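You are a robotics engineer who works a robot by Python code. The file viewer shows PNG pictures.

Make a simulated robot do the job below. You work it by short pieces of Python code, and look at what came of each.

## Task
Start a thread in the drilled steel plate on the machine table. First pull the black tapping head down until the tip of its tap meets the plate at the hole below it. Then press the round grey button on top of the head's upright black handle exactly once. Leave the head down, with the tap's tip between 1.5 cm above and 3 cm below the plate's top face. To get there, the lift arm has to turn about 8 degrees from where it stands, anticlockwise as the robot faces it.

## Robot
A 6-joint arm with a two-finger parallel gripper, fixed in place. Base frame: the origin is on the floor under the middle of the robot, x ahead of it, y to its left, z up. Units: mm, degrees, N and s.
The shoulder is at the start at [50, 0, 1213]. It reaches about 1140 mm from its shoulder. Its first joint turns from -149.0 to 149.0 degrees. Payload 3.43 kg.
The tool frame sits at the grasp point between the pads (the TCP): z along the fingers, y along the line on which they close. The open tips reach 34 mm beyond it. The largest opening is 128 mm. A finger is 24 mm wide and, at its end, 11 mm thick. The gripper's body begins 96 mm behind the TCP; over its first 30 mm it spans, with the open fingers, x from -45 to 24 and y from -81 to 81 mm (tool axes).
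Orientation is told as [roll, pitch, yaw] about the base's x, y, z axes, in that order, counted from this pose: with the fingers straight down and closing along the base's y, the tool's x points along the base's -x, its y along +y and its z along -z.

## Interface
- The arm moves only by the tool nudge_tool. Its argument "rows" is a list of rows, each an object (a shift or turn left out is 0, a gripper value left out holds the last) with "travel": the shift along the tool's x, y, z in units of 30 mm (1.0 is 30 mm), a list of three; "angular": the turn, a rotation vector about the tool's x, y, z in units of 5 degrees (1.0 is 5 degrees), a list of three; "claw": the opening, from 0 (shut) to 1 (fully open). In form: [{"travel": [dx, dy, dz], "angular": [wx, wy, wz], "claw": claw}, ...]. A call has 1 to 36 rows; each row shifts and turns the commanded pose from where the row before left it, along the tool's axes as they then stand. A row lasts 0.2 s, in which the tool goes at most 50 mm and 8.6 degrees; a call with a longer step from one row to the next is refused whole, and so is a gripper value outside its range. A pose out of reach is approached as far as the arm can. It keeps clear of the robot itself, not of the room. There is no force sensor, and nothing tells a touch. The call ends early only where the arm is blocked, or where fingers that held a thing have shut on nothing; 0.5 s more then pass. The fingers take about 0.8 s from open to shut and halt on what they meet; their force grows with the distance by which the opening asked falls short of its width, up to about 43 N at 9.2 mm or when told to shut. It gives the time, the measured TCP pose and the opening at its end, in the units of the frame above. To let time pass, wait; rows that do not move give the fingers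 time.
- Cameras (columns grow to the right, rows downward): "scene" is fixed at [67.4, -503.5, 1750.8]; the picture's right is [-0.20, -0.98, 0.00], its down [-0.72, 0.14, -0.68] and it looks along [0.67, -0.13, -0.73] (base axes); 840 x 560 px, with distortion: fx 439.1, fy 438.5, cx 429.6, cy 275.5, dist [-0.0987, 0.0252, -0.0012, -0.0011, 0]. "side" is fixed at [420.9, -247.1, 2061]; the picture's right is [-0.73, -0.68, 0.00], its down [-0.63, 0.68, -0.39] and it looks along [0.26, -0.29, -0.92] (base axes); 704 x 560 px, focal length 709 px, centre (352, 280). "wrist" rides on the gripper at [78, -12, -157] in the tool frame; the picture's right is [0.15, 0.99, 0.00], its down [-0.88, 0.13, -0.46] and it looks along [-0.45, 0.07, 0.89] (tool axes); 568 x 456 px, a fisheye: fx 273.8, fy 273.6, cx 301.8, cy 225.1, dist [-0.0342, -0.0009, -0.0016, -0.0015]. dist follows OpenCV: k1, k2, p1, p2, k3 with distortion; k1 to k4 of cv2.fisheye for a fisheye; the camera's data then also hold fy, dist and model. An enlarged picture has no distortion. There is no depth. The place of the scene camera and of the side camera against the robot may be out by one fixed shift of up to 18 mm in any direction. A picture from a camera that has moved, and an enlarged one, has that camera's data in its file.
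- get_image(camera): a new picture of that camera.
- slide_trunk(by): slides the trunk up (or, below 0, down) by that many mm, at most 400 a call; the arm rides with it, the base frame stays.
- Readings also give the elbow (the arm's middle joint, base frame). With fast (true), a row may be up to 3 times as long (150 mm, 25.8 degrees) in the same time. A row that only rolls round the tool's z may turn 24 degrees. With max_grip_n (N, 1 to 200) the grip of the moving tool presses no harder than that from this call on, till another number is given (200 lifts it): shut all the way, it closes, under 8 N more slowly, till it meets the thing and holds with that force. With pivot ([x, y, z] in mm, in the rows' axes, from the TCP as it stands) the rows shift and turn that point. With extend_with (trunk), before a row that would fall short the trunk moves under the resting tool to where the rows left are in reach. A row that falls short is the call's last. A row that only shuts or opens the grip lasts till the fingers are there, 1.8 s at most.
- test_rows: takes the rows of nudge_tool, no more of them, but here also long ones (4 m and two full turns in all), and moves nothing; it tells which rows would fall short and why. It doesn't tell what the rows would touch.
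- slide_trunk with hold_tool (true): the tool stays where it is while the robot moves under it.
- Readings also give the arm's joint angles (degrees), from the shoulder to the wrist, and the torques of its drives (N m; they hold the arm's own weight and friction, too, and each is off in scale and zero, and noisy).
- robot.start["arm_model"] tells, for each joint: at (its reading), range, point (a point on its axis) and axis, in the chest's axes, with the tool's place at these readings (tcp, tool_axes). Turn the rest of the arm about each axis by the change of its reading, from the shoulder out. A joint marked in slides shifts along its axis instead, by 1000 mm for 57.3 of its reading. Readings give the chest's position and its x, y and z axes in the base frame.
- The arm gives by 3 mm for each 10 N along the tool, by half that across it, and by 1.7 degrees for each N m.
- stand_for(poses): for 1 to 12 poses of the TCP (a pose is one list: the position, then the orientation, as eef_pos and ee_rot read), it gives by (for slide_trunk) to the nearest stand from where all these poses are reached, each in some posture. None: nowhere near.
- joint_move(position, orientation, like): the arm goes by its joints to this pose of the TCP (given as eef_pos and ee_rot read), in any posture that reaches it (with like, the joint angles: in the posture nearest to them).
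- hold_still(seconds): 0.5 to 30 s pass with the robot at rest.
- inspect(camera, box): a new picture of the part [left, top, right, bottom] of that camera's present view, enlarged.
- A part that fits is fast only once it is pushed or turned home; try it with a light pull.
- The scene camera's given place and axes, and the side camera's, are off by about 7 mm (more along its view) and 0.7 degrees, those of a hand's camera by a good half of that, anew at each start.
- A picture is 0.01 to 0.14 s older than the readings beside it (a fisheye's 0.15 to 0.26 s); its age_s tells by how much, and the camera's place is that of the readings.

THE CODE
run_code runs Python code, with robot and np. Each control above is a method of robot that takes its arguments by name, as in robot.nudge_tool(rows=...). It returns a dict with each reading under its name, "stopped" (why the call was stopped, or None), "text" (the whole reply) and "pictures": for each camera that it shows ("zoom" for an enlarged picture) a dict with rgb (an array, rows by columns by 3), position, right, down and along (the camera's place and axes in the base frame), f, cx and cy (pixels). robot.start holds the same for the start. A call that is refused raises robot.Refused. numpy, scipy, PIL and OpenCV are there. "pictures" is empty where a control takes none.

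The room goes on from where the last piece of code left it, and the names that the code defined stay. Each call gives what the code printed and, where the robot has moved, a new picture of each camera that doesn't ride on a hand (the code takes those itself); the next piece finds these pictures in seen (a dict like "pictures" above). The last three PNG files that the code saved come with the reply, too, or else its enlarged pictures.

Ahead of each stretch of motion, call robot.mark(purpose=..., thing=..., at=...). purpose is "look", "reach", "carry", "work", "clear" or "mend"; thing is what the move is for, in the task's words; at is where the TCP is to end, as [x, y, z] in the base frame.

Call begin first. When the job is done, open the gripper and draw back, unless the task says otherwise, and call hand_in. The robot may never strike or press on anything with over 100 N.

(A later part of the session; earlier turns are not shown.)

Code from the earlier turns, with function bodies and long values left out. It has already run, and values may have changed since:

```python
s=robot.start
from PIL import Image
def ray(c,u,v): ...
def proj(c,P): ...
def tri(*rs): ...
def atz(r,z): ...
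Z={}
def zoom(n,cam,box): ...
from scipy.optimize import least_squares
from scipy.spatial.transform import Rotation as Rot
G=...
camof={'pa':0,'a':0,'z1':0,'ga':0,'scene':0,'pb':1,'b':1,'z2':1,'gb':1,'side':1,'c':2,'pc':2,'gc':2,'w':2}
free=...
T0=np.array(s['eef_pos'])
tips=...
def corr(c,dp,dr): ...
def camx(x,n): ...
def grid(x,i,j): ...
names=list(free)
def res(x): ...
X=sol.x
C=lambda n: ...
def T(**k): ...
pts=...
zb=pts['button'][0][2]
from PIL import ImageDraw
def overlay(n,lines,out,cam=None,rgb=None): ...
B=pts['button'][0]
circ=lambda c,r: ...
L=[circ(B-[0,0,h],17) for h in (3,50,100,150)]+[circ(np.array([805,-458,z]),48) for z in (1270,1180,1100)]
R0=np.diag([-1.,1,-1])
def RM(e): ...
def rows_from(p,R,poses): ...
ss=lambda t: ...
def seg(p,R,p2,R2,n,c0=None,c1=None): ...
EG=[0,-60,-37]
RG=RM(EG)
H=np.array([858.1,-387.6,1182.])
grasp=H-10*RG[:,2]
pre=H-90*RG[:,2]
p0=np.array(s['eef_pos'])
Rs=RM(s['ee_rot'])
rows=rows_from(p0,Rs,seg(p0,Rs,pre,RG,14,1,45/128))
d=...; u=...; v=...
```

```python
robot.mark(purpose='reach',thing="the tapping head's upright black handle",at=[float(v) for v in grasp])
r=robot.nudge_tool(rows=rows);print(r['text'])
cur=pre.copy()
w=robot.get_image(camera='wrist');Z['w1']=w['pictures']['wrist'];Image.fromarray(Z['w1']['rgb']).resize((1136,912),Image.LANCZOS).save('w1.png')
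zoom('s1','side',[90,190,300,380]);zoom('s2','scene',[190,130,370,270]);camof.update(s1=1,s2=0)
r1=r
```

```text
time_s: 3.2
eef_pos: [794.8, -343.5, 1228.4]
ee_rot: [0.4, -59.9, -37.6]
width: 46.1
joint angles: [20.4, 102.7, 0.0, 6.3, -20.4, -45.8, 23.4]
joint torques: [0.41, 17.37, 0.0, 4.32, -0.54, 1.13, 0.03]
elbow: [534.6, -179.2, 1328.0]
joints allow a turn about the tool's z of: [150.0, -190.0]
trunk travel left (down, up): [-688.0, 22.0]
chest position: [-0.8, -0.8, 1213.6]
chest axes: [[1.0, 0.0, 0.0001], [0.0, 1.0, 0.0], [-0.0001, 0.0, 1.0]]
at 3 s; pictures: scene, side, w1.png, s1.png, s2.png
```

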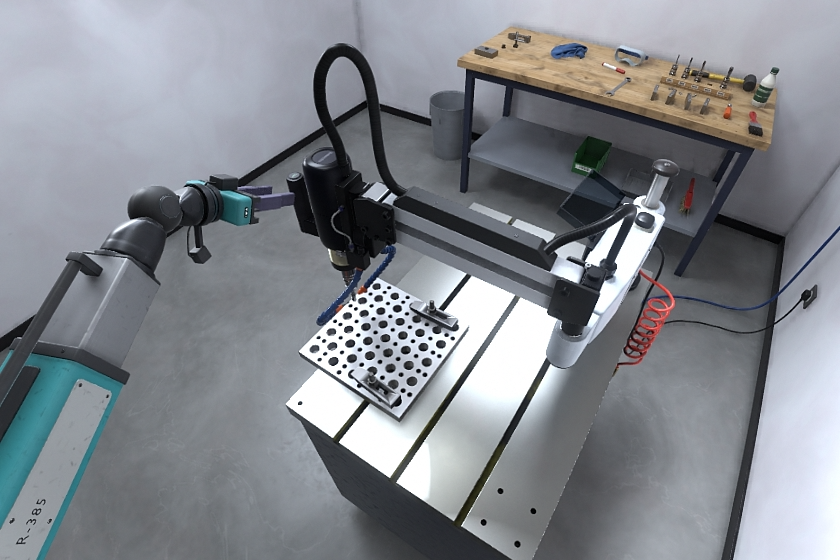

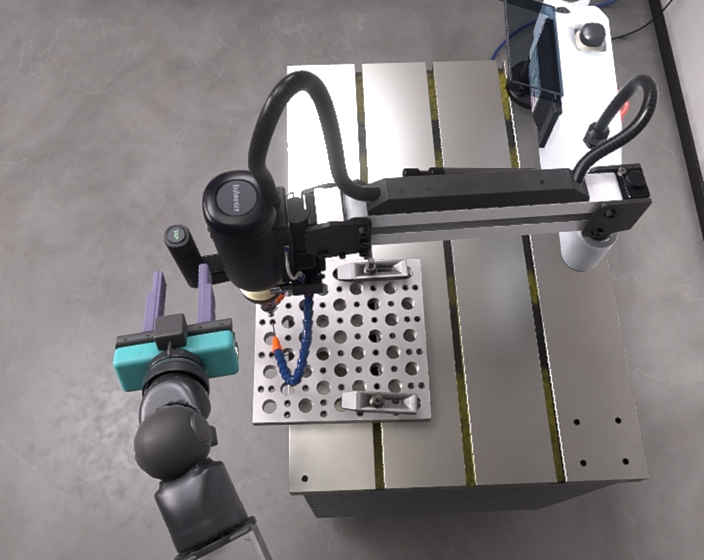

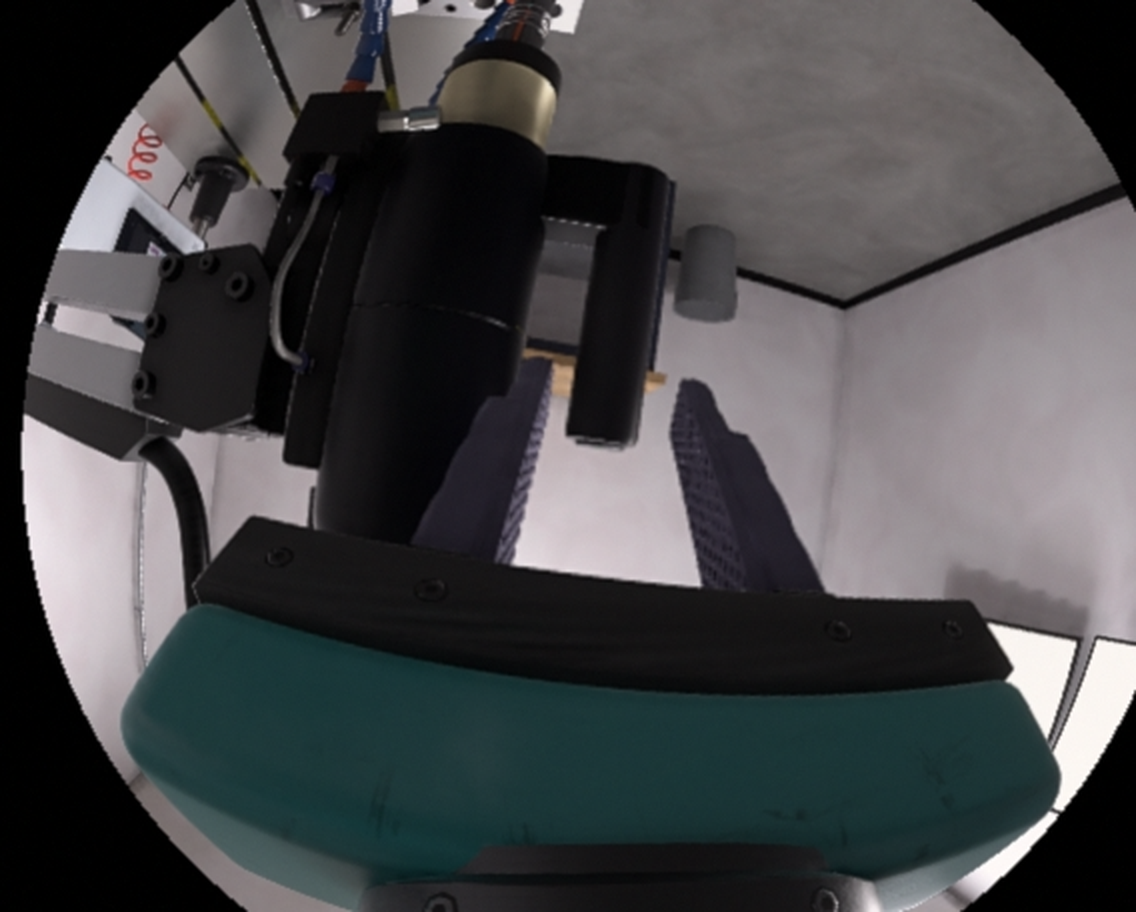

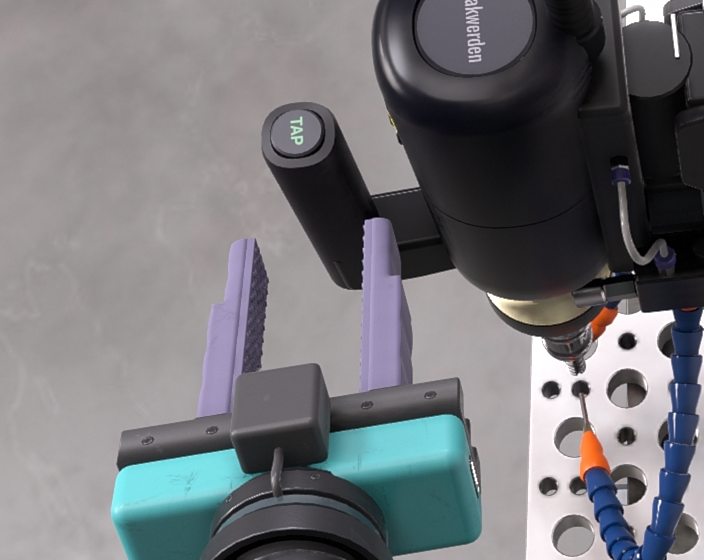

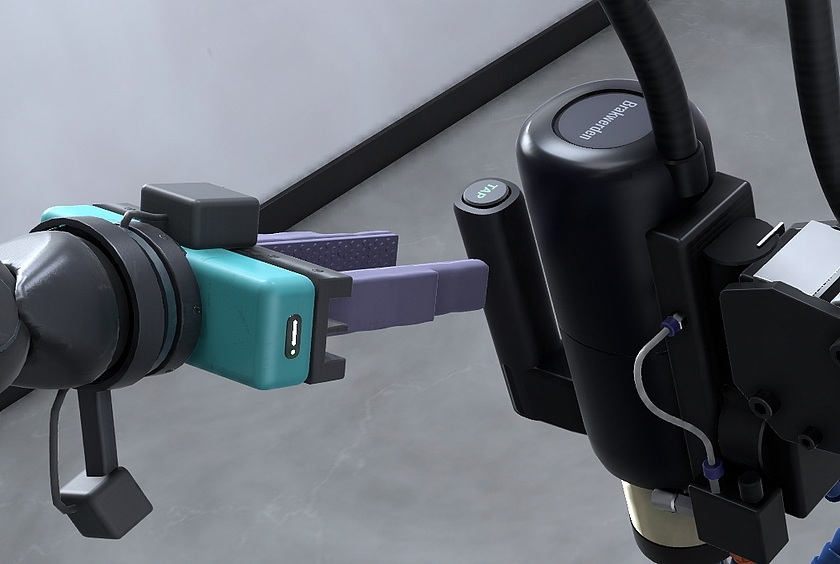

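```python
zoom('w2','wrist',[230,100,380,250]);zoom('s3','side',[135,215,245,305]);zoom('s4','scene',[240,160,330,225]);camof.update(s3=1,s4=0)
def tips_at(r):
    p=np.array(r['eef_pos']);R=RM(r['ee_rot']);w=r['width']/2
    return {(sx,sy):p+R@[sx*11.9,sy*w,34] for sx in(-1,1) for sy in(-1,1)}
def wcam(n,r,x=None):
    x=X if x is None else x
    M=RM(r['ee_rot'])@Rs.T
    return corr(Z[n],M@x[12:15],M@x[15:18])
for k,P in tips_at(r1).items(): print(k,proj(C('s3'),P),proj(C('s4'),P),proj(wcam('w2',r1),P))
print(proj(wcam('w2',r1),[B,B+16.5*RG[:,1]-[0,0,3],B-16.5*RG[:,1]-[0,0,3]]))
```

```text
(-1, -1) [[414.36 293.65]] [[491.94 278.96]] [[182.36 417.22]]
(-1, 1) [[190.45 328.59]] [[333.57 228.57]] [[382.86 446.32]]
(1, -1) [[438.43 385.46]] [[480.19 377.64]] [[194.41 316.37]]
(1, 1) [[218.07 420.19]] [[323.37 326.25]] [[405.63 348.43]]
[[279.85 468.23]
 [341.06 465.65]
 [221.15 448.92]]
at 3 s; pictures: w2.png, s3.png, s4.png
```

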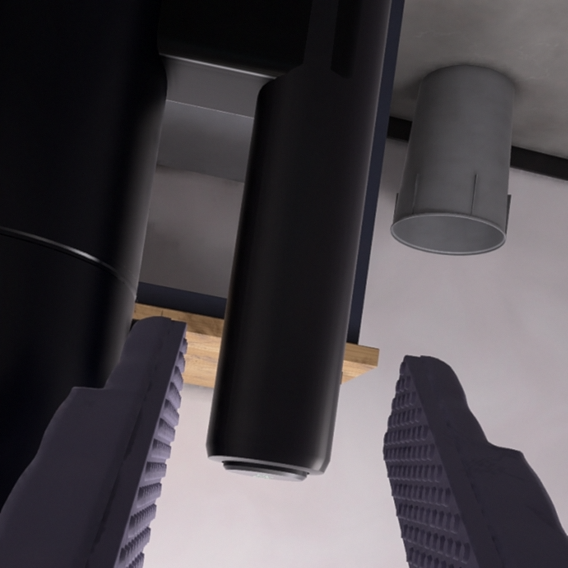

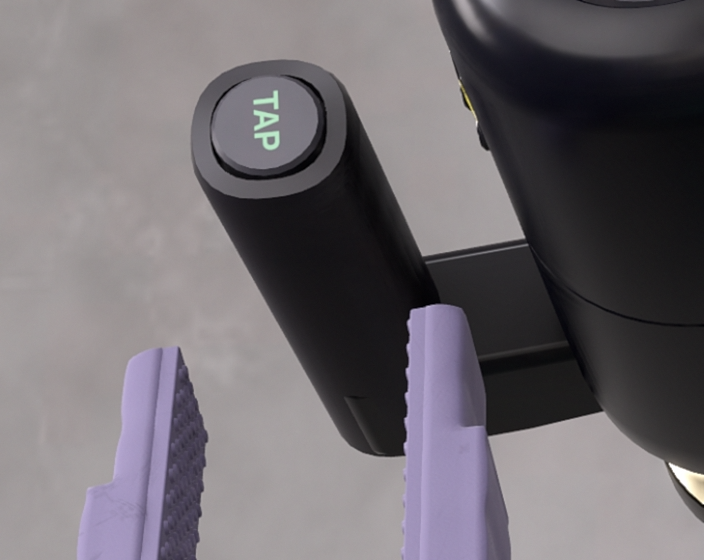

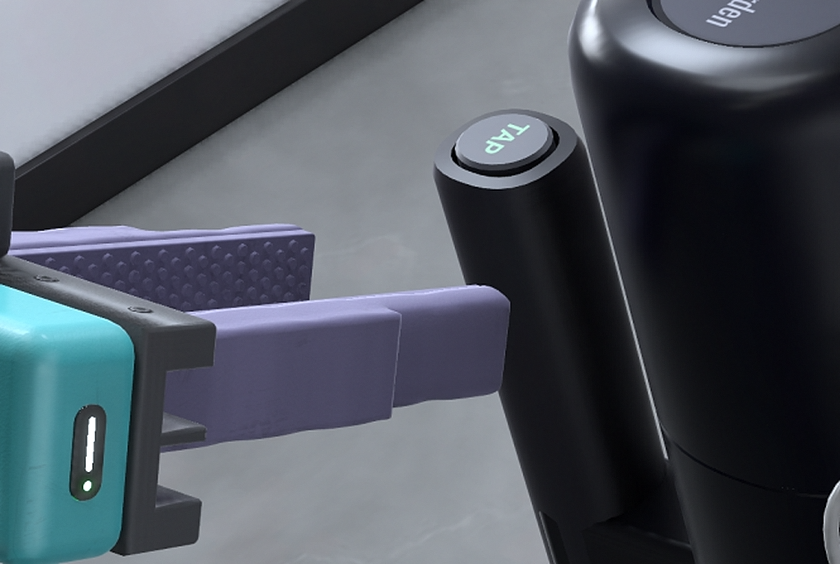

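```python
tips1=[('s3',(410,308),-1,-1),('s3',(179,346),-1,1),('s3',(207,437),1,1),('s4',(315,233),-1,1),('w2',(187,322),1,-1),('w2',(404,355),1,1),('w2',(384,446),-1,1)]
free['button']={'ha':(323,130),'hb':(182,174),'s3':(265,120),'s4':(505,139)}
free['tip']={'ta':(417,287),'b':(249,257),'tc':(388,269)}
N=len(X)
p1=np.array(r1['eef_pos']);R1=RM(r1['ee_rot'])
def res2(x):
    r=[]
    for i,(sp,sr) in enumerate([(5,.45),(5,.45),(2.5,.3)]):
        r+=list(x[6*i:6*i+3]/sp)+list(x[6*i+3:6*i+6]/sr)
    r+=list(x[18:21]/9)
    for n,g in G.items():
        r+=list(((proj(camx(x,n),[grid(x,*k) for k in g])-np.array(list(g.values())))/1.0).ravel())
    for k,nm in enumerate(names):
        for n,uv in free[nm].items():
            r+=list((proj(camx(x,n),x[27+3*k:30+3*k])[0]-uv)/(4 if nm=='tip' else 2))
    Lt,dw=x[N],x[N+1];dp=x[N+2:N+5]
    r+=[(Lt-34)/2,dw/1]+list(dp/1.0)
    for n,uv,sx,sy in tips:
        r+=list((proj(camx(x,n),T0+[sx*x[26],sy*(64+dw),-Lt])[0]-uv)/3)
    def cc(n):
        if n[0]=='w':
            c=wcam(n,r1,x);c['position']=c['position']+dp;return c
        return camx(x,n)
    for n,uv,sx,sy in tips1:
        r+=list((proj(cc(n),p1+dp+R1@[sx*x[26],sy*(r1['width']/2+dw),Lt])[0]-uv)/2)
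    r+=list((proj(cc('w2'),x[27:30])[0]-(266,474))/2)
    for nm,uv in (('scr1',(429/2-.25,590/2-.25)),('scr2',(278/2-.25,556/2-.25))):
        k=names.index(nm);r+=list((proj(cc('w1'),p1+dp+R1@Rs.T@(x[27+3*k:30+3*k]-T0))[0]-uv)/2)
    return np.array(r)
sol=least_squares(res2,np.r_[X[:N],34,0,0,0,0]);X2=sol.x
print(sol.cost);print(X2[:18].reshape(3,6),X2[18:21],X2[21:27],X2[N:])
for k,nm in enumerate(names): print(nm,X2[27+3*k:30+3*k])
print(sol.fun[-40:]);print('hole',grid(X2,0,5))
print('button in tool',R1.T@(X2[27:30]-p1-X2[N+2:N+5]),'old',R1.T@(B-p1))
# finger thickness and step
c=camx(X2,'s3')
for uv in [(410,308),(463,308),(466,427),(485,427),(179,346),(128,358),(113,487),(87,489),(78,555)]:
    o,d=ray(c,*uv);q=p1+X2[N+2:N+5]+R1@[-10,0,0];P=o+d*((q-o)@R1[:,0])/(d@R1[:,0]);print(uv,R1.T@(P-p1-X2[N+2:N+5]))
c=wcam('w2',r1,X2);c['position']=c['position']+X2[N+2:N+5]
for uv in [(207,452),(329,465),(230,290),(352,300),(257,100),(376,130),(167,90),(138,280)]:
    o,d=ray(c,*uv);P=o+d*((X2[27:30]-o)@v)/(d@v);print(uv,P,(P-X2[27:30])@u)
```

```text
76.64528950851575
[[-2.73 -0.45 -1.06 -0.31 -0.05 -1.18]
 [-1.57  2.46  0.73 -0.15 -0.14 -0.16]
 [ 1.63 -2.35  1.19 -0.54 -0.53  0.27]] [-13.93   6.5   -1.08] [ 707.43 -350.56  817.79 -136.13   31.85   11.77] [33.99  0.95  0.05  0.73  0.34]
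button [ 859.45 -391.01 1228.77]
headtop [ 806.03 -461.74 1296.5 ]
tip [ 815.54 -467.22  852.36]
thole [ 578.09 -305.43  792.59]
pc1 [ 709.86 -309.59  811.79]
pc2 [ 483.51 -528.62  814.03]
pc3 [ 698.52 -751.68  816.19]
scr1 [ 637.25 -162.27 1221.43]
scr2 [ 637.34 -186.1  1221.64]
[ 0.95  0.05  0.73  0.34 -0.25  0.03 -0.46 -0.27 -0.73  0.02 -0.52  0.13 -0.38 -0.76  0.07 -0.4  -0.61  0.22 -0.63 -1.32 -0.15  0.59 -0.18 -0.12
 -0.47 -0.87  0.47  1.24  0.37 -0.83  0.61 -0.94 -0.48  1.31  0.61 -0.63  1.76 -1.03  1.03 -0.57]
hole [ 817.81 -465.37  817.79]
button in tool [-40.46   0.71  69.74] old [-37.8    3.21  67.18]
(410, 308) [-10.   -23.59  37.17]
(463, 308) [-10.   -34.73  34.07]
(466, 427) [-10.   -35.68  -8.33]
(485, 427) [-10.   -39.51  -9.37]
(179, 346) [-10.    24.56  36.64]
(128, 358) [-10.    35.04  35.19]
(113, 487) [-10.    34.98  -9.48]
(87, 489) [-10.    40.21  -8.75]
(78, 555) [-10.    40.34 -30.24]
(207, 452) [ 849.01 -404.87 1225.35] -17.35355343687796
(329, 465) [ 869.57 -377.59 1224.27] 16.800855706693675
(230, 290) [ 849.11 -404.74 1179.53] -17.19016273057472
(352, 300) [ 869.77 -377.32 1177.25] 17.145897179273938
(257, 100) [ 849.23 -404.58 1124.79] -16.988083320147876
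(376, 130) [ 870.04 -376.96 1127.93] 17.593504910228766
(167, 90) [ 833.98 -424.82 1126.04] -42.3356110541825
(138, 280) [ 833.68 -425.22 1180.54] -42.83205734743124
at 3 s; pictures: none, as the robot has not moved
```

```python
X=X2
B=X2[27:30].copy();H=np.array([B[0],B[1]-0.5,1183.])
grasp=H-10*R1[:,2]
print(R1.T@(grasp-p1))
robot.mark(purpose='reach',thing="the tapping head's upright black handle",at=[float(v) for v in grasp])
r=robot.nudge_tool(rows=rows_from(p1,R1,seg(p1,R1,grasp,R1,7)));print(r['text']);r2=r
zoom('w3','wrist',[220,90,400,270]);zoom('s5','side',[125,205,265,320]);zoom('s6','scene',[240,155,350,245]);camof.update(s5=1,s6=0)
print('handle in tool',RM(r['ee_rot']).T@(H-np.array(r['eef_pos'])))
```

```text
[-1.1   0.77 82.44]
time_s: 5.0
eef_pos: [851.5, -384.0, 1186.5]
ee_rot: [0.3, -59.8, -37.5]
width: 46.1
joint angles: [22.0, 98.1, 0.0, 9.6, -20.3, -41.0, 23.5]
joint torques: [0.29, 19.58, -0.33, 2.28, -0.32, 1.11, -0.05]
elbow: [587.3, -217.3, 1296.4]
joints allow a turn about the tool's z of: [150.0, -190.0]
trunk travel left (down, up): [-688.0, 22.0]
chest position: [-0.8, -0.8, 1213.6]
chest axes: [[1.0, 0.0, 0.0001], [0.0, 1.0, 0.0], [-0.0001, 0.0, 1.0]]
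handle in tool [-2.45 -1.17 11.16]
at 5 s; pictures: scene, side, w3.png, s5.png, s6.png
```

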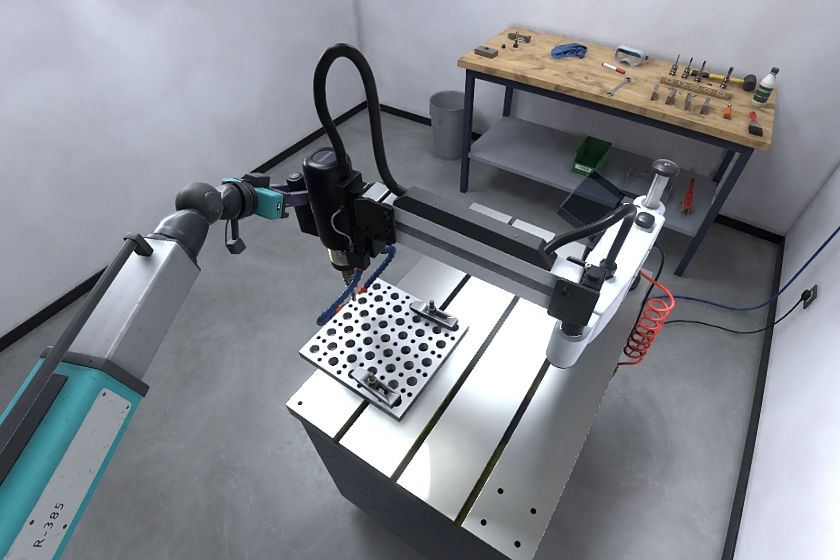

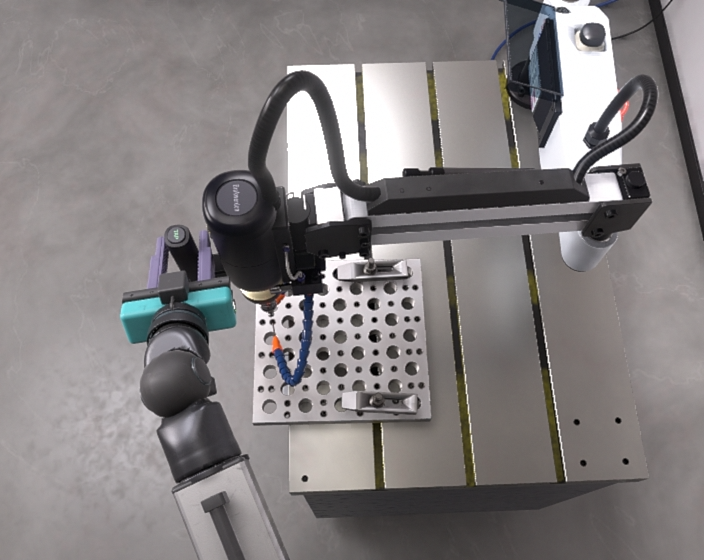

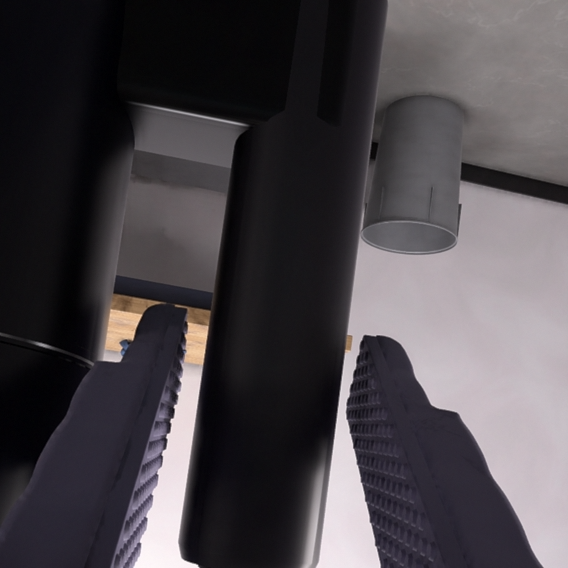

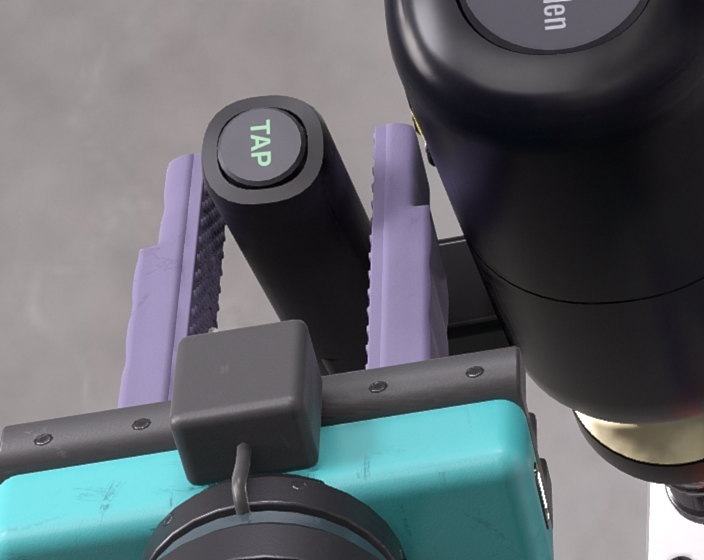

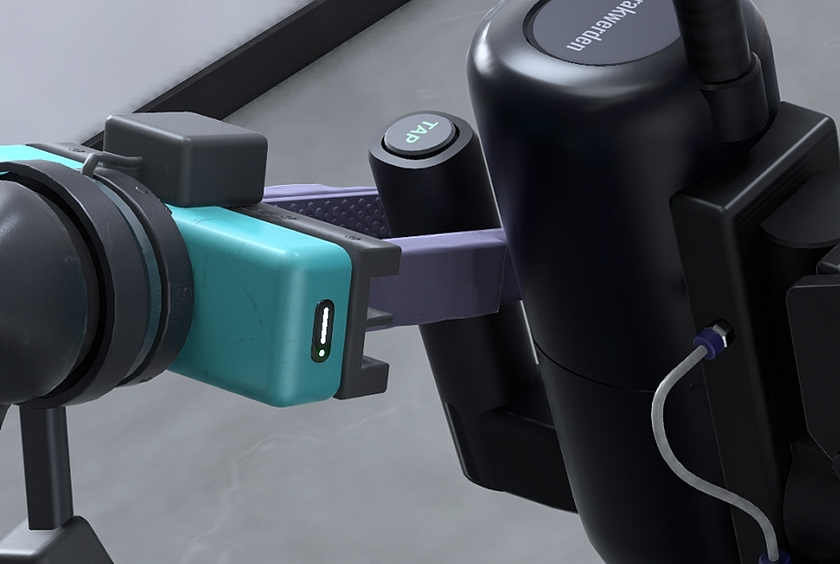

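```python
p2=np.array(r2['eef_pos']);R2=RM(r2['ee_rot'])
ua=np.array([np.cos(np.radians(50)),np.sin(np.radians(50)),0])
robot.mark(purpose='work',thing='black tapping head, pulled down by its handle',at=[float(v) for v in p2+[0,0,-40]])
r=robot.nudge_tool(rows=[{'claw':0}]);print(r['text']);r3=r
zoom('t0','scene',[320,270,390,330])
if 28<r['width']<38:
    p3=np.array(r['eef_pos']);R3=RM(r['ee_rot'])
    r=robot.nudge_tool(rows=rows_from(p3,R3,seg(p3,R3,p3+[0,0,-28]+0.8*ua,R3,7)));print(r['text']);r4=r
zoom('t1','scene',[320,270,390,330]);zoom('t2','side',[230,270,350,370]);zoom('t3','scene',[240,155,350,245]);camof.update(t0=0,t1=0,t2=1,t3=0)
```

```text
time_s: 5.9
eef_pos: [852.4, -383.6, 1185.5]
ee_rot: [0.0, -59.7, -37.1]
width: 33.7
joint angles: [22.0, 98.1, 0.0, 9.7, -20.0, -41.1, 23.1]
joint torques: [0.82, 22.39, -0.06, 3.5, -0.29, 1.53, 0.36]
elbow: [592.0, -219.7, 1297.1]
joints allow a turn about the tool's z of: [150.0, -190.0]
trunk travel left (down, up): [-688.0, 22.0]
chest position: [-0.6, -0.9, 1213.5]
chest axes: [[1.0, 0.0, -0.0001], [0.0, 1.0, 0.0001], [0.0001, -0.0001, 1.0]]
time_s: 7.6
eef_pos: [852.7, -385.0, 1162.2]
ee_rot: [0.0, -60.1, -37.1]
width: 33.7
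joint angles: [21.9, 95.9, 0.0, 9.5, -21.3, -38.7, 24.6]
joint torques: [0.12, 15.6, 0.21, 1.51, 0.16, 0.34, -0.28]
elbow: [589.3, -218.0, 1274.9]
joints allow a turn about the tool's z of: [140.0, -190.0]
trunk travel left (down, up): [-688.0, 22.0]
chest position: [-1.3, -0.8, 1213.6]
chest axes: [[1.0, 0.0, 0.0005], [0.0, 1.0, 0.0], [-0.0005, 0.0, 1.0]]
at 8 s; pictures: scene, side, t1.png, t2.png, t3.png
```

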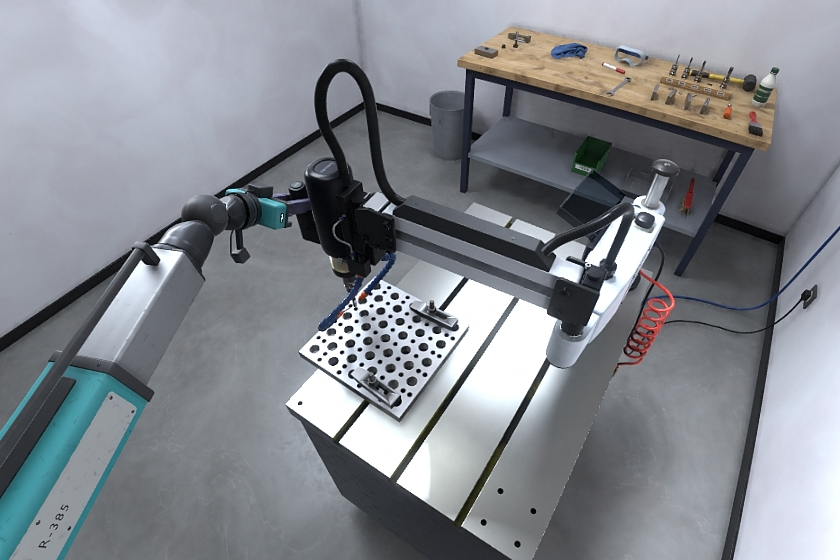

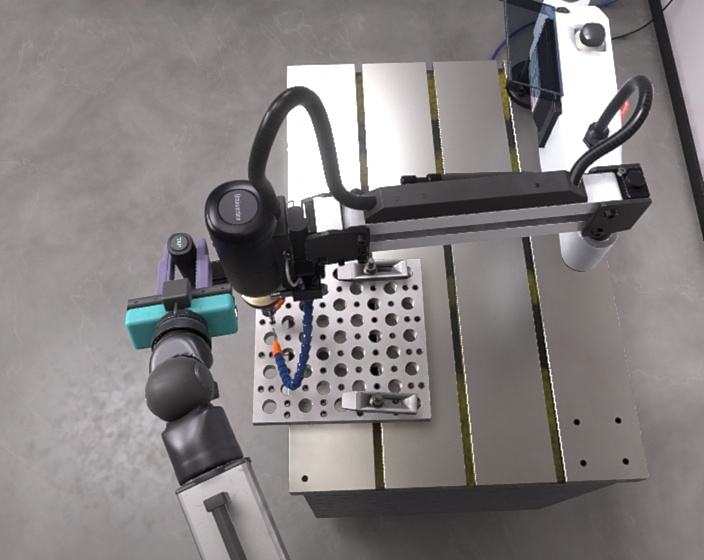

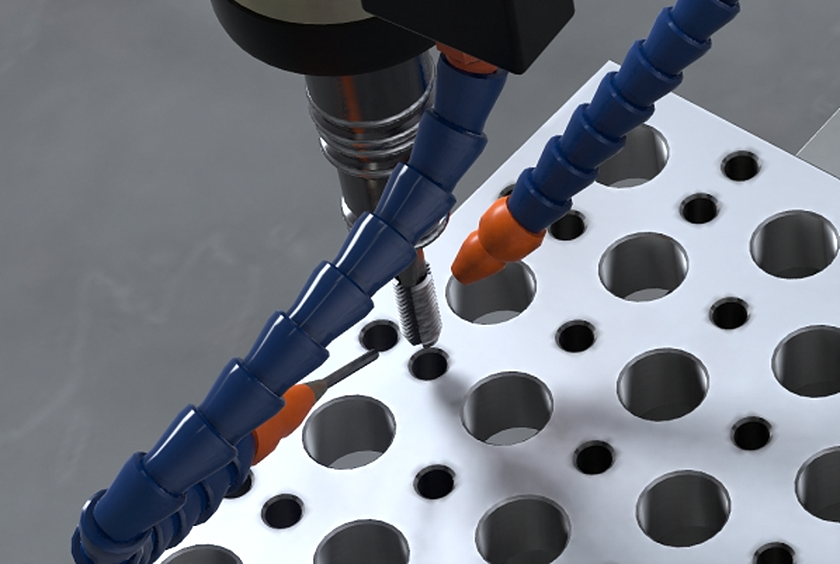

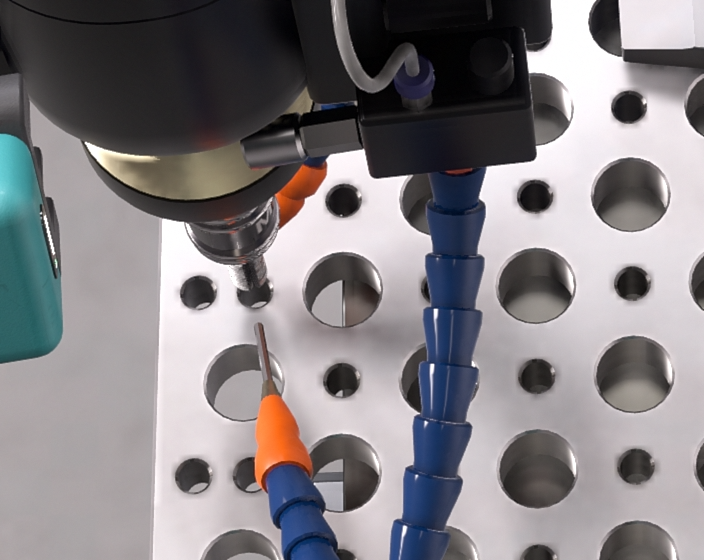

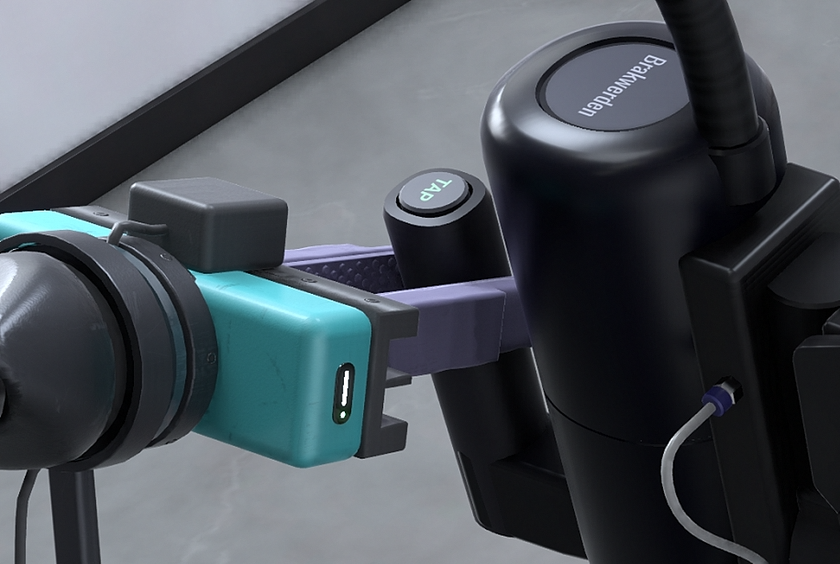

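```python
hole=T(t1=(428,364),t2=(254,291));print('hole',hole)
print('tip0',T(ta=(417,287),b=(249,257)))
print('tip',T(t1=(425,339),t2=(252,280)))
print('nozzle0',T(ta=(368,301),b=(256,299)),'nozzle',T(t1=(377,353),t2=(259,324)))
print('button',tri(ray(C('t3'),435,191),ray(C('side'),180,242)),B)
for h in (0,5,10,15,35): print(h,proj(C('t1'),hole[0]+[0,0,h]),proj(C('t2'),hole[0]+[0,0,h]))
```

```text
hole (array([ 816.8 , -466.44,  815.95]), [0.0, 0.0])
tip0 (array([ 814.07, -467.12,  853.53]), [0.4, 0.4])
tip (array([ 816.17, -466.73,  827.92]), [0.2, 0.2])
nozzle0 (array([ 795.54, -454.48,  873.09]), [0.0, 0.0]) nozzle (array([ 796.96, -453.79,  848.43]), [0.2, 0.2])
button (array([ 860.65, -391.03, 1203.93]), [0.5, 0.5]) [ 859.45 -391.01 1228.77]
0 [[427.77 363.9 ]] [[253.83 290.77]]
5 [[425.72 353.1 ]] [[252.27 285.66]]
10 [[423.65 342.23]] [[250.71 280.52]]
15 [[421.58 331.3 ]] [[249.13 275.34]]
35 [[413.14 286.87]] [[242.71 254.24]]
at 8 s; pictures: none, as the robot has not moved
```

```python
p4=np.array(r4['eef_pos']);R4=RM(r4['ee_rot'])
robot.mark(purpose='work',thing='black tapping head, pulled down by its handle',at=[float(v) for v in p4+[0,0,-19]])
r=robot.nudge_tool(rows=rows_from(p4,R4,seg(p4,R4,p4+[0.3,0.3,-19],R4,6)));print(r['text']);r5=r
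zoom('t1','scene',[320,270,390,330]);zoom('t2','side',[230,270,350,370]);zoom('t4','side',[135,215,245,305]);camof.update(t4=1)
```

```text
time_s: 9.1
eef_pos: [854.4, -383.1, 1145.6]
ee_rot: [0.1, -60.2, -37.1]
width: 33.7
joint angles: [21.9, 94.5, 0.0, 9.5, -21.9, -37.3, 25.4]
joint torques: [-1.81, 12.24, 0.21, -0.3, 0.3, -0.29, 0.02]
elbow: [591.7, -218.6, 1258.7]
joints allow a turn about the tool's z of: [140.0, -190.0]
trunk travel left (down, up): [-688.0, 22.0]
chest position: [-1.9, -0.3, 1213.1]
chest axes: [[1.0, 0.0, 0.0009], [0.0, 1.0, -0.0001], [-0.0009, 0.0001, 1.0]]
at 9 s; pictures: scene, side, t1.png, t2.png, t4.png
```

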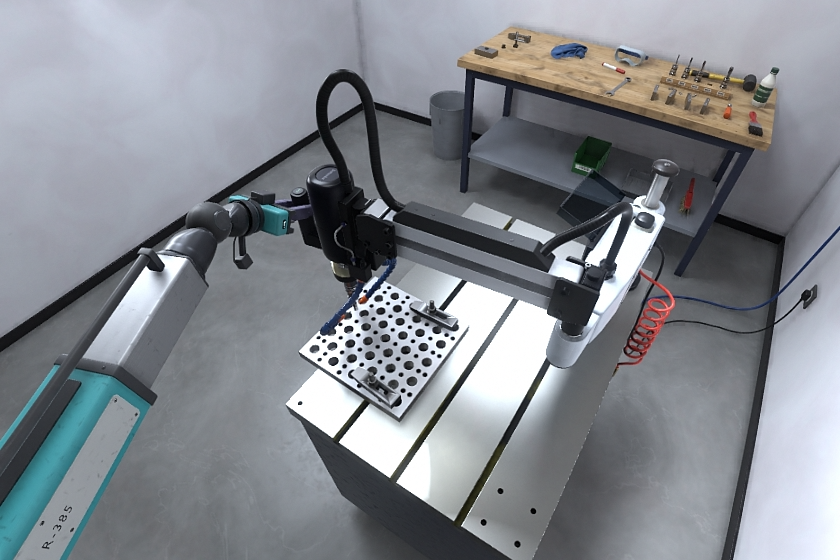

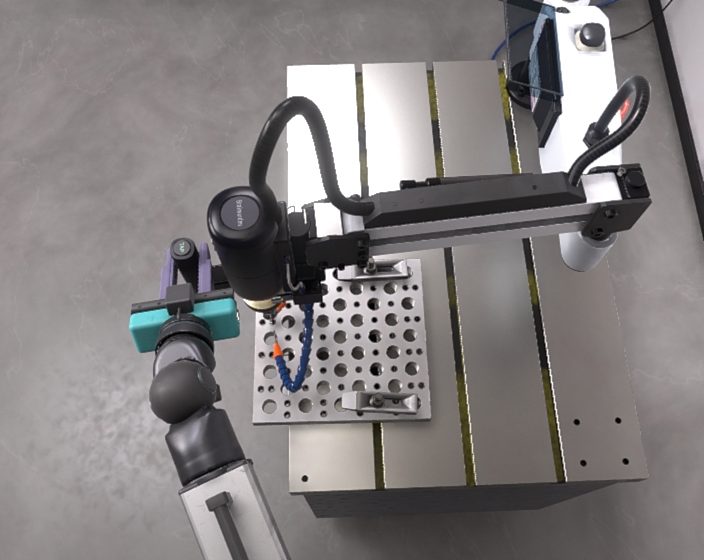

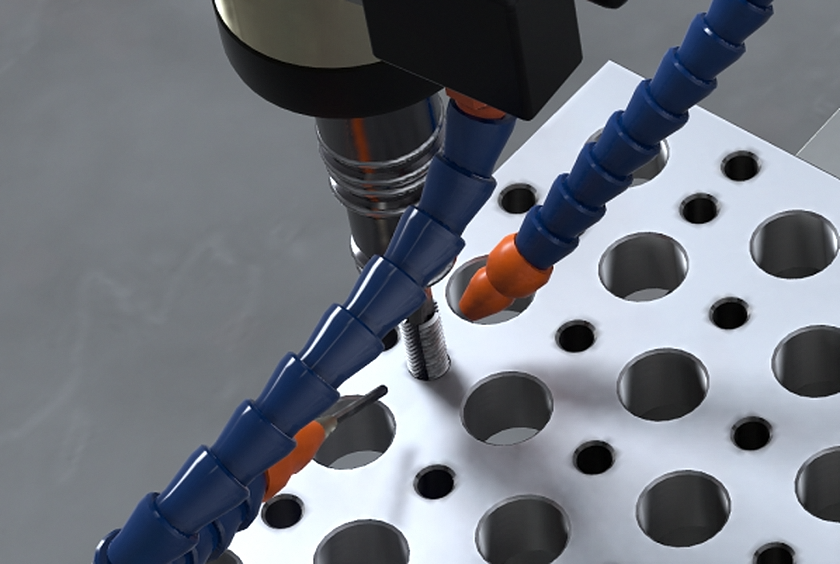

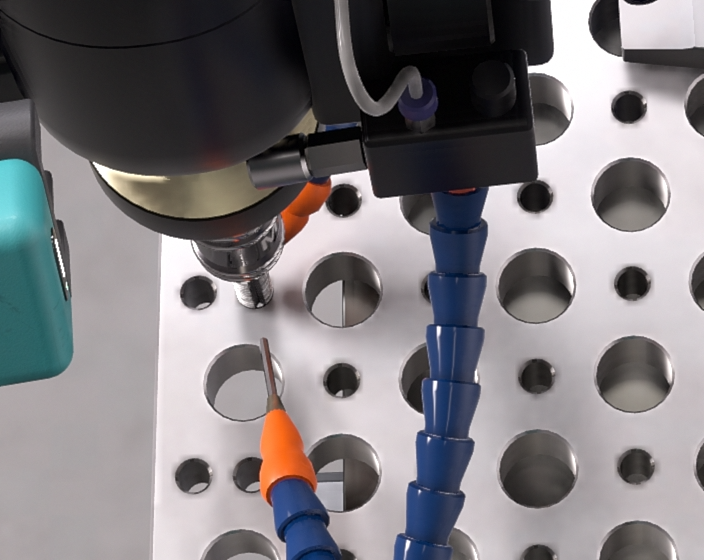

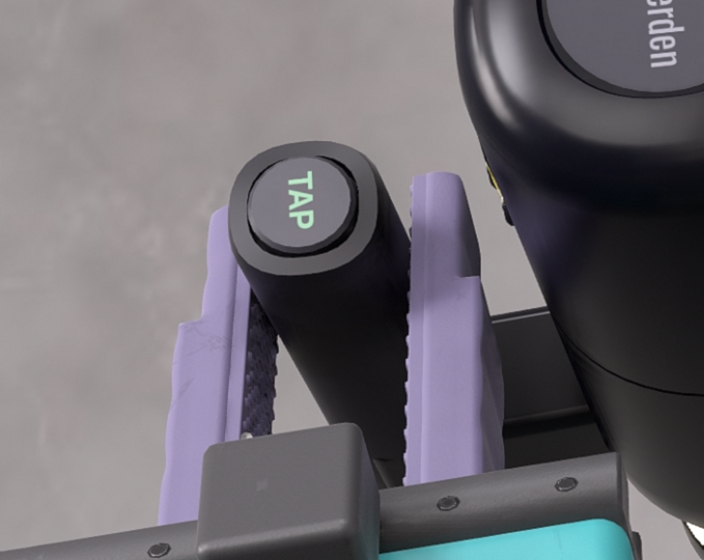

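```python
nz=T(t1=(385,389),t2=(264,339));print('nozzle',nz,'tip over plate',nz[0][2]-20-hole[0][2])
robot.mark(purpose='clear',thing="the tapping head's upright black handle",at=[float(v) for v in r5['eef_pos']])
r=robot.nudge_tool(rows=[{'claw':45/128}]);print(r['text']);r6=r
zoom('t2','side',[230,270,350,370]);zoom('t3','scene',[240,155,350,245]);zoom('t1','scene',[320,270,390,330]);zoom('t4','side',[135,215,245,305]);zoom('w4','wrist',[210,100,400,290])
```

```text
nozzle (array([ 797.44, -454.08,  831.63]), [0.0, 0.0]) tip over plate -4.3207257478624115
time_s: 10.1
eef_pos: [854.5, -382.7, 1140.8]
ee_rot: [0.1, -60.0, -37.3]
width: 44.9
joint angles: [21.8, 94.2, 0.0, 9.5, -22.0, -37.2, 25.7]
joint torques: [0.21, 18.76, -0.23, 0.28, -0.46, 1.14, 0.02]
elbow: [592.7, -216.6, 1258.4]
joints allow a turn about the tool's z of: [140.0, -190.0]
trunk travel left (down, up): [-688.0, 22.0]
chest position: [-0.4, -0.0, 1212.5]
chest axes: [[1.0, 0.0, -0.0001], [0.0, 1.0, 0.0], [0.0001, 0.0, 1.0]]
at 10 s; pictures: scene, side, t1.png, t4.png, w4.png
```

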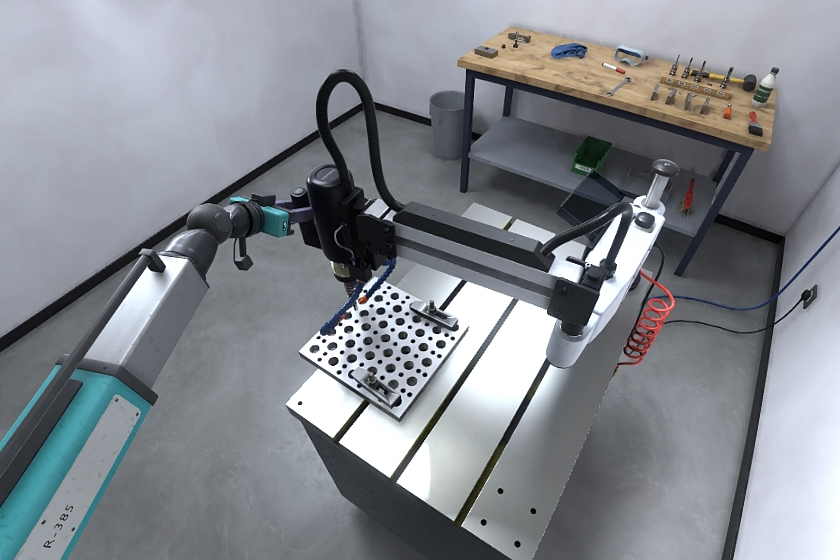

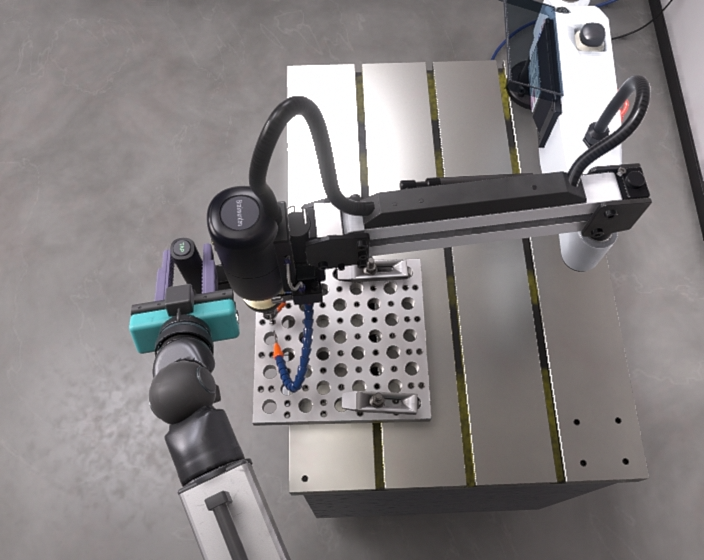

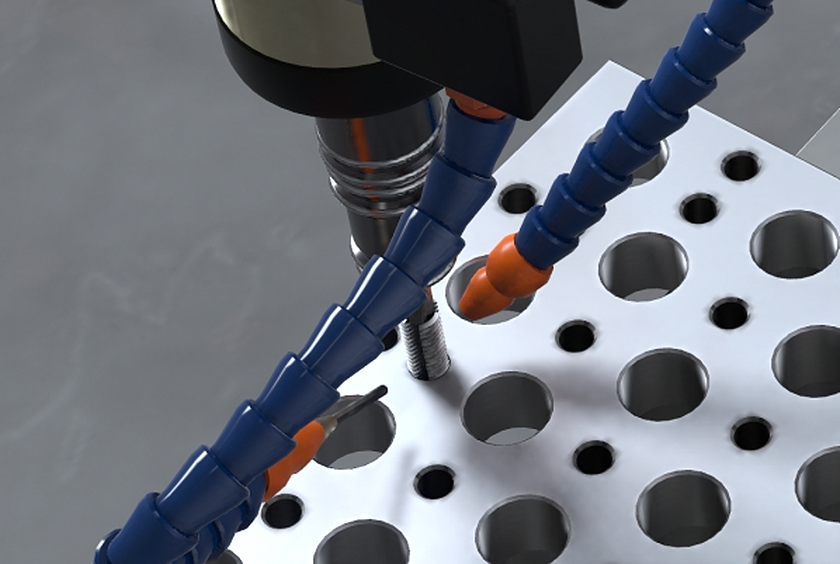

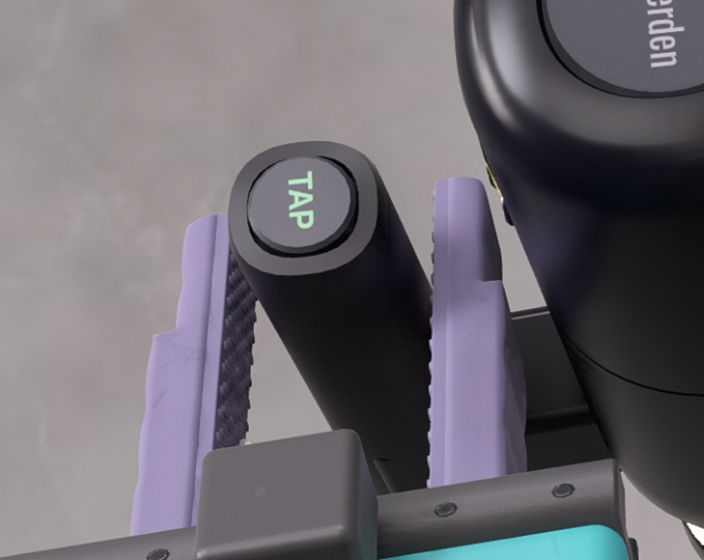

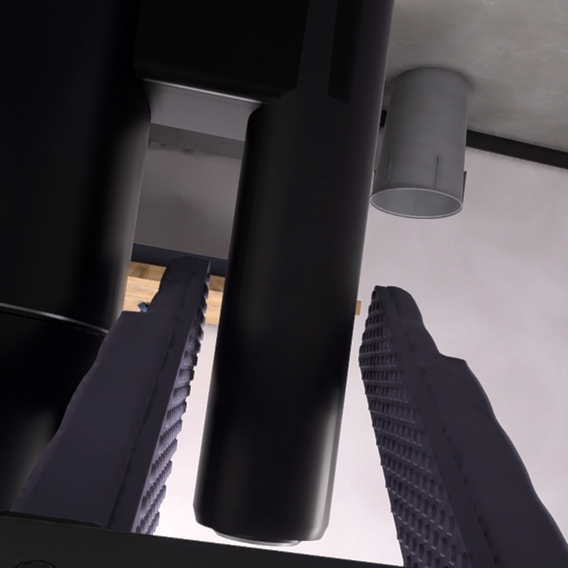

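View /workdir/runs/start0/t3.png

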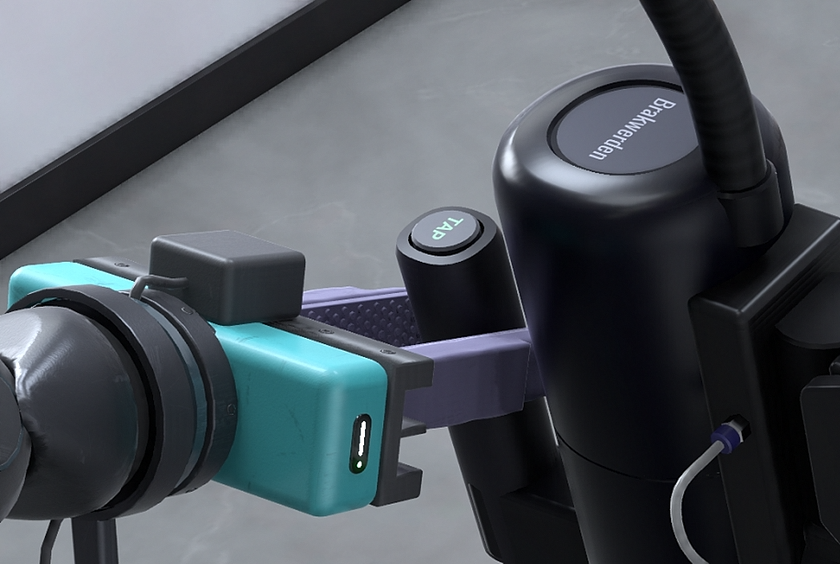

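```python
zoom('scr0','side',[490,0,620,160]);zoom('scr1','scene',[545,150,690,270])
Z['tap_before']=Z['t1'];full_before={k:seen[k]['rgb'].copy() for k in ('scene','side')}
```

```text
at 10 s; pictures: scr0.png, scr1.png
```

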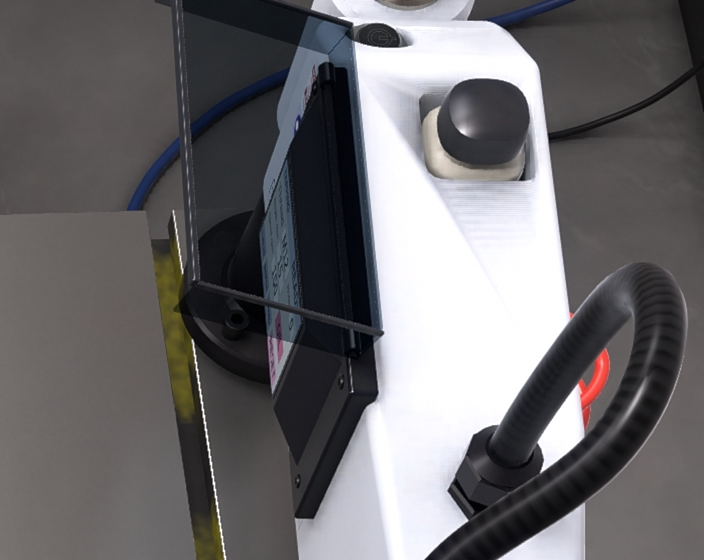

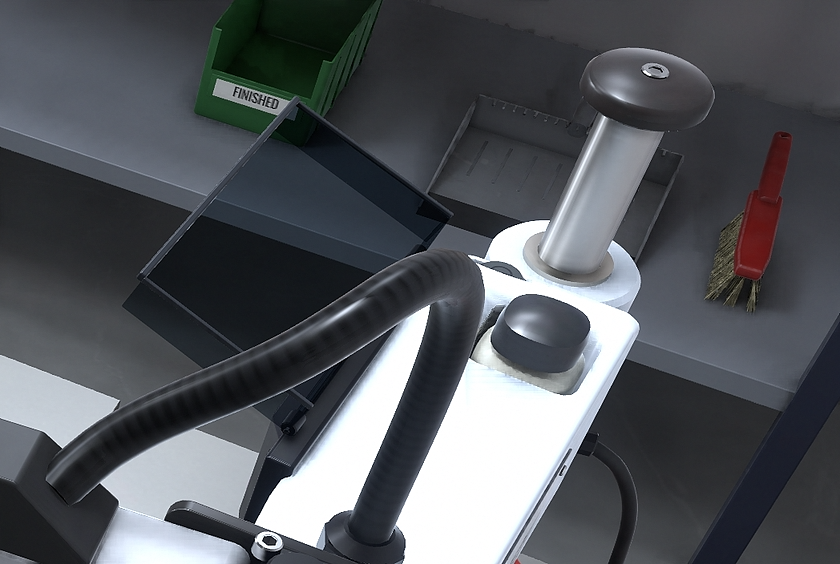

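```python
Bn=T(t3=(446,229),t4=(301,202));print(Bn);Bn=Bn[0]
p6=np.array(r6['eef_pos']);R6=RM(r6['ee_rot'])
corner=np.array([11.8,0,34.])
ah=R6[:,2]*[1,1,0];ah/=np.linalg.norm(ah)
above=Bn+[0,0,15]+1.5*ah-R6@corner
print(above,above-p6,(above-p6)@R6[:,1])
rows=rows_from(p6,R6,seg(p6,R6,above,R6,8));rows[-1]['claw']=0;rows.append({'claw':0})
robot.mark(purpose='reach',thing='round grey button on top of the handle',at=[float(v) for v in above])
r=robot.nudge_tool(rows=rows);print(r['text']);r7=r
print('corner',np.array(r['eef_pos'])+RM(r['ee_rot'])@corner-Bn)
zoom('u1','scene',[260,160,340,220]);zoom('u2','side',[135,205,245,295]);zoom('w5','wrist',[260,140,350,230]);camof.update(u1=0,u2=1)
```

```text
(array([ 862.06, -390.7 , 1186.68]), [0.0, 0.0])
[ 844.49 -377.38 1228.9 ] [-10.01   5.32  88.1 ] -1.7402890659134884
time_s: 12.1
eef_pos: [844.4, -377.7, 1227.4]
ee_rot: [0.3, -59.9, -37.3]
width: 0.3
joint angles: [21.8, 101.6, 0.0, 9.5, -18.9, -44.2, 21.7]
joint torques: [0.0, 18.62, -0.92, 4.29, -0.53, 1.15, -0.03]
elbow: [584.7, -214.0, 1331.3]
joints allow a turn about the tool's z of: [150.0, -190.0]
trunk travel left (down, up): [-688.0, 22.0]
chest position: [-0.6, -0.0, 1212.6]
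chest axes: [[1.0, 0.0, 0.0001], [0.0, 1.0, 0.0], [-0.0001, 0.0, 1.0]]
corner [ 1.14 -1.1  13.46]
at 12 s; pictures: scene, side, u1.png, u2.png, w5.png
```

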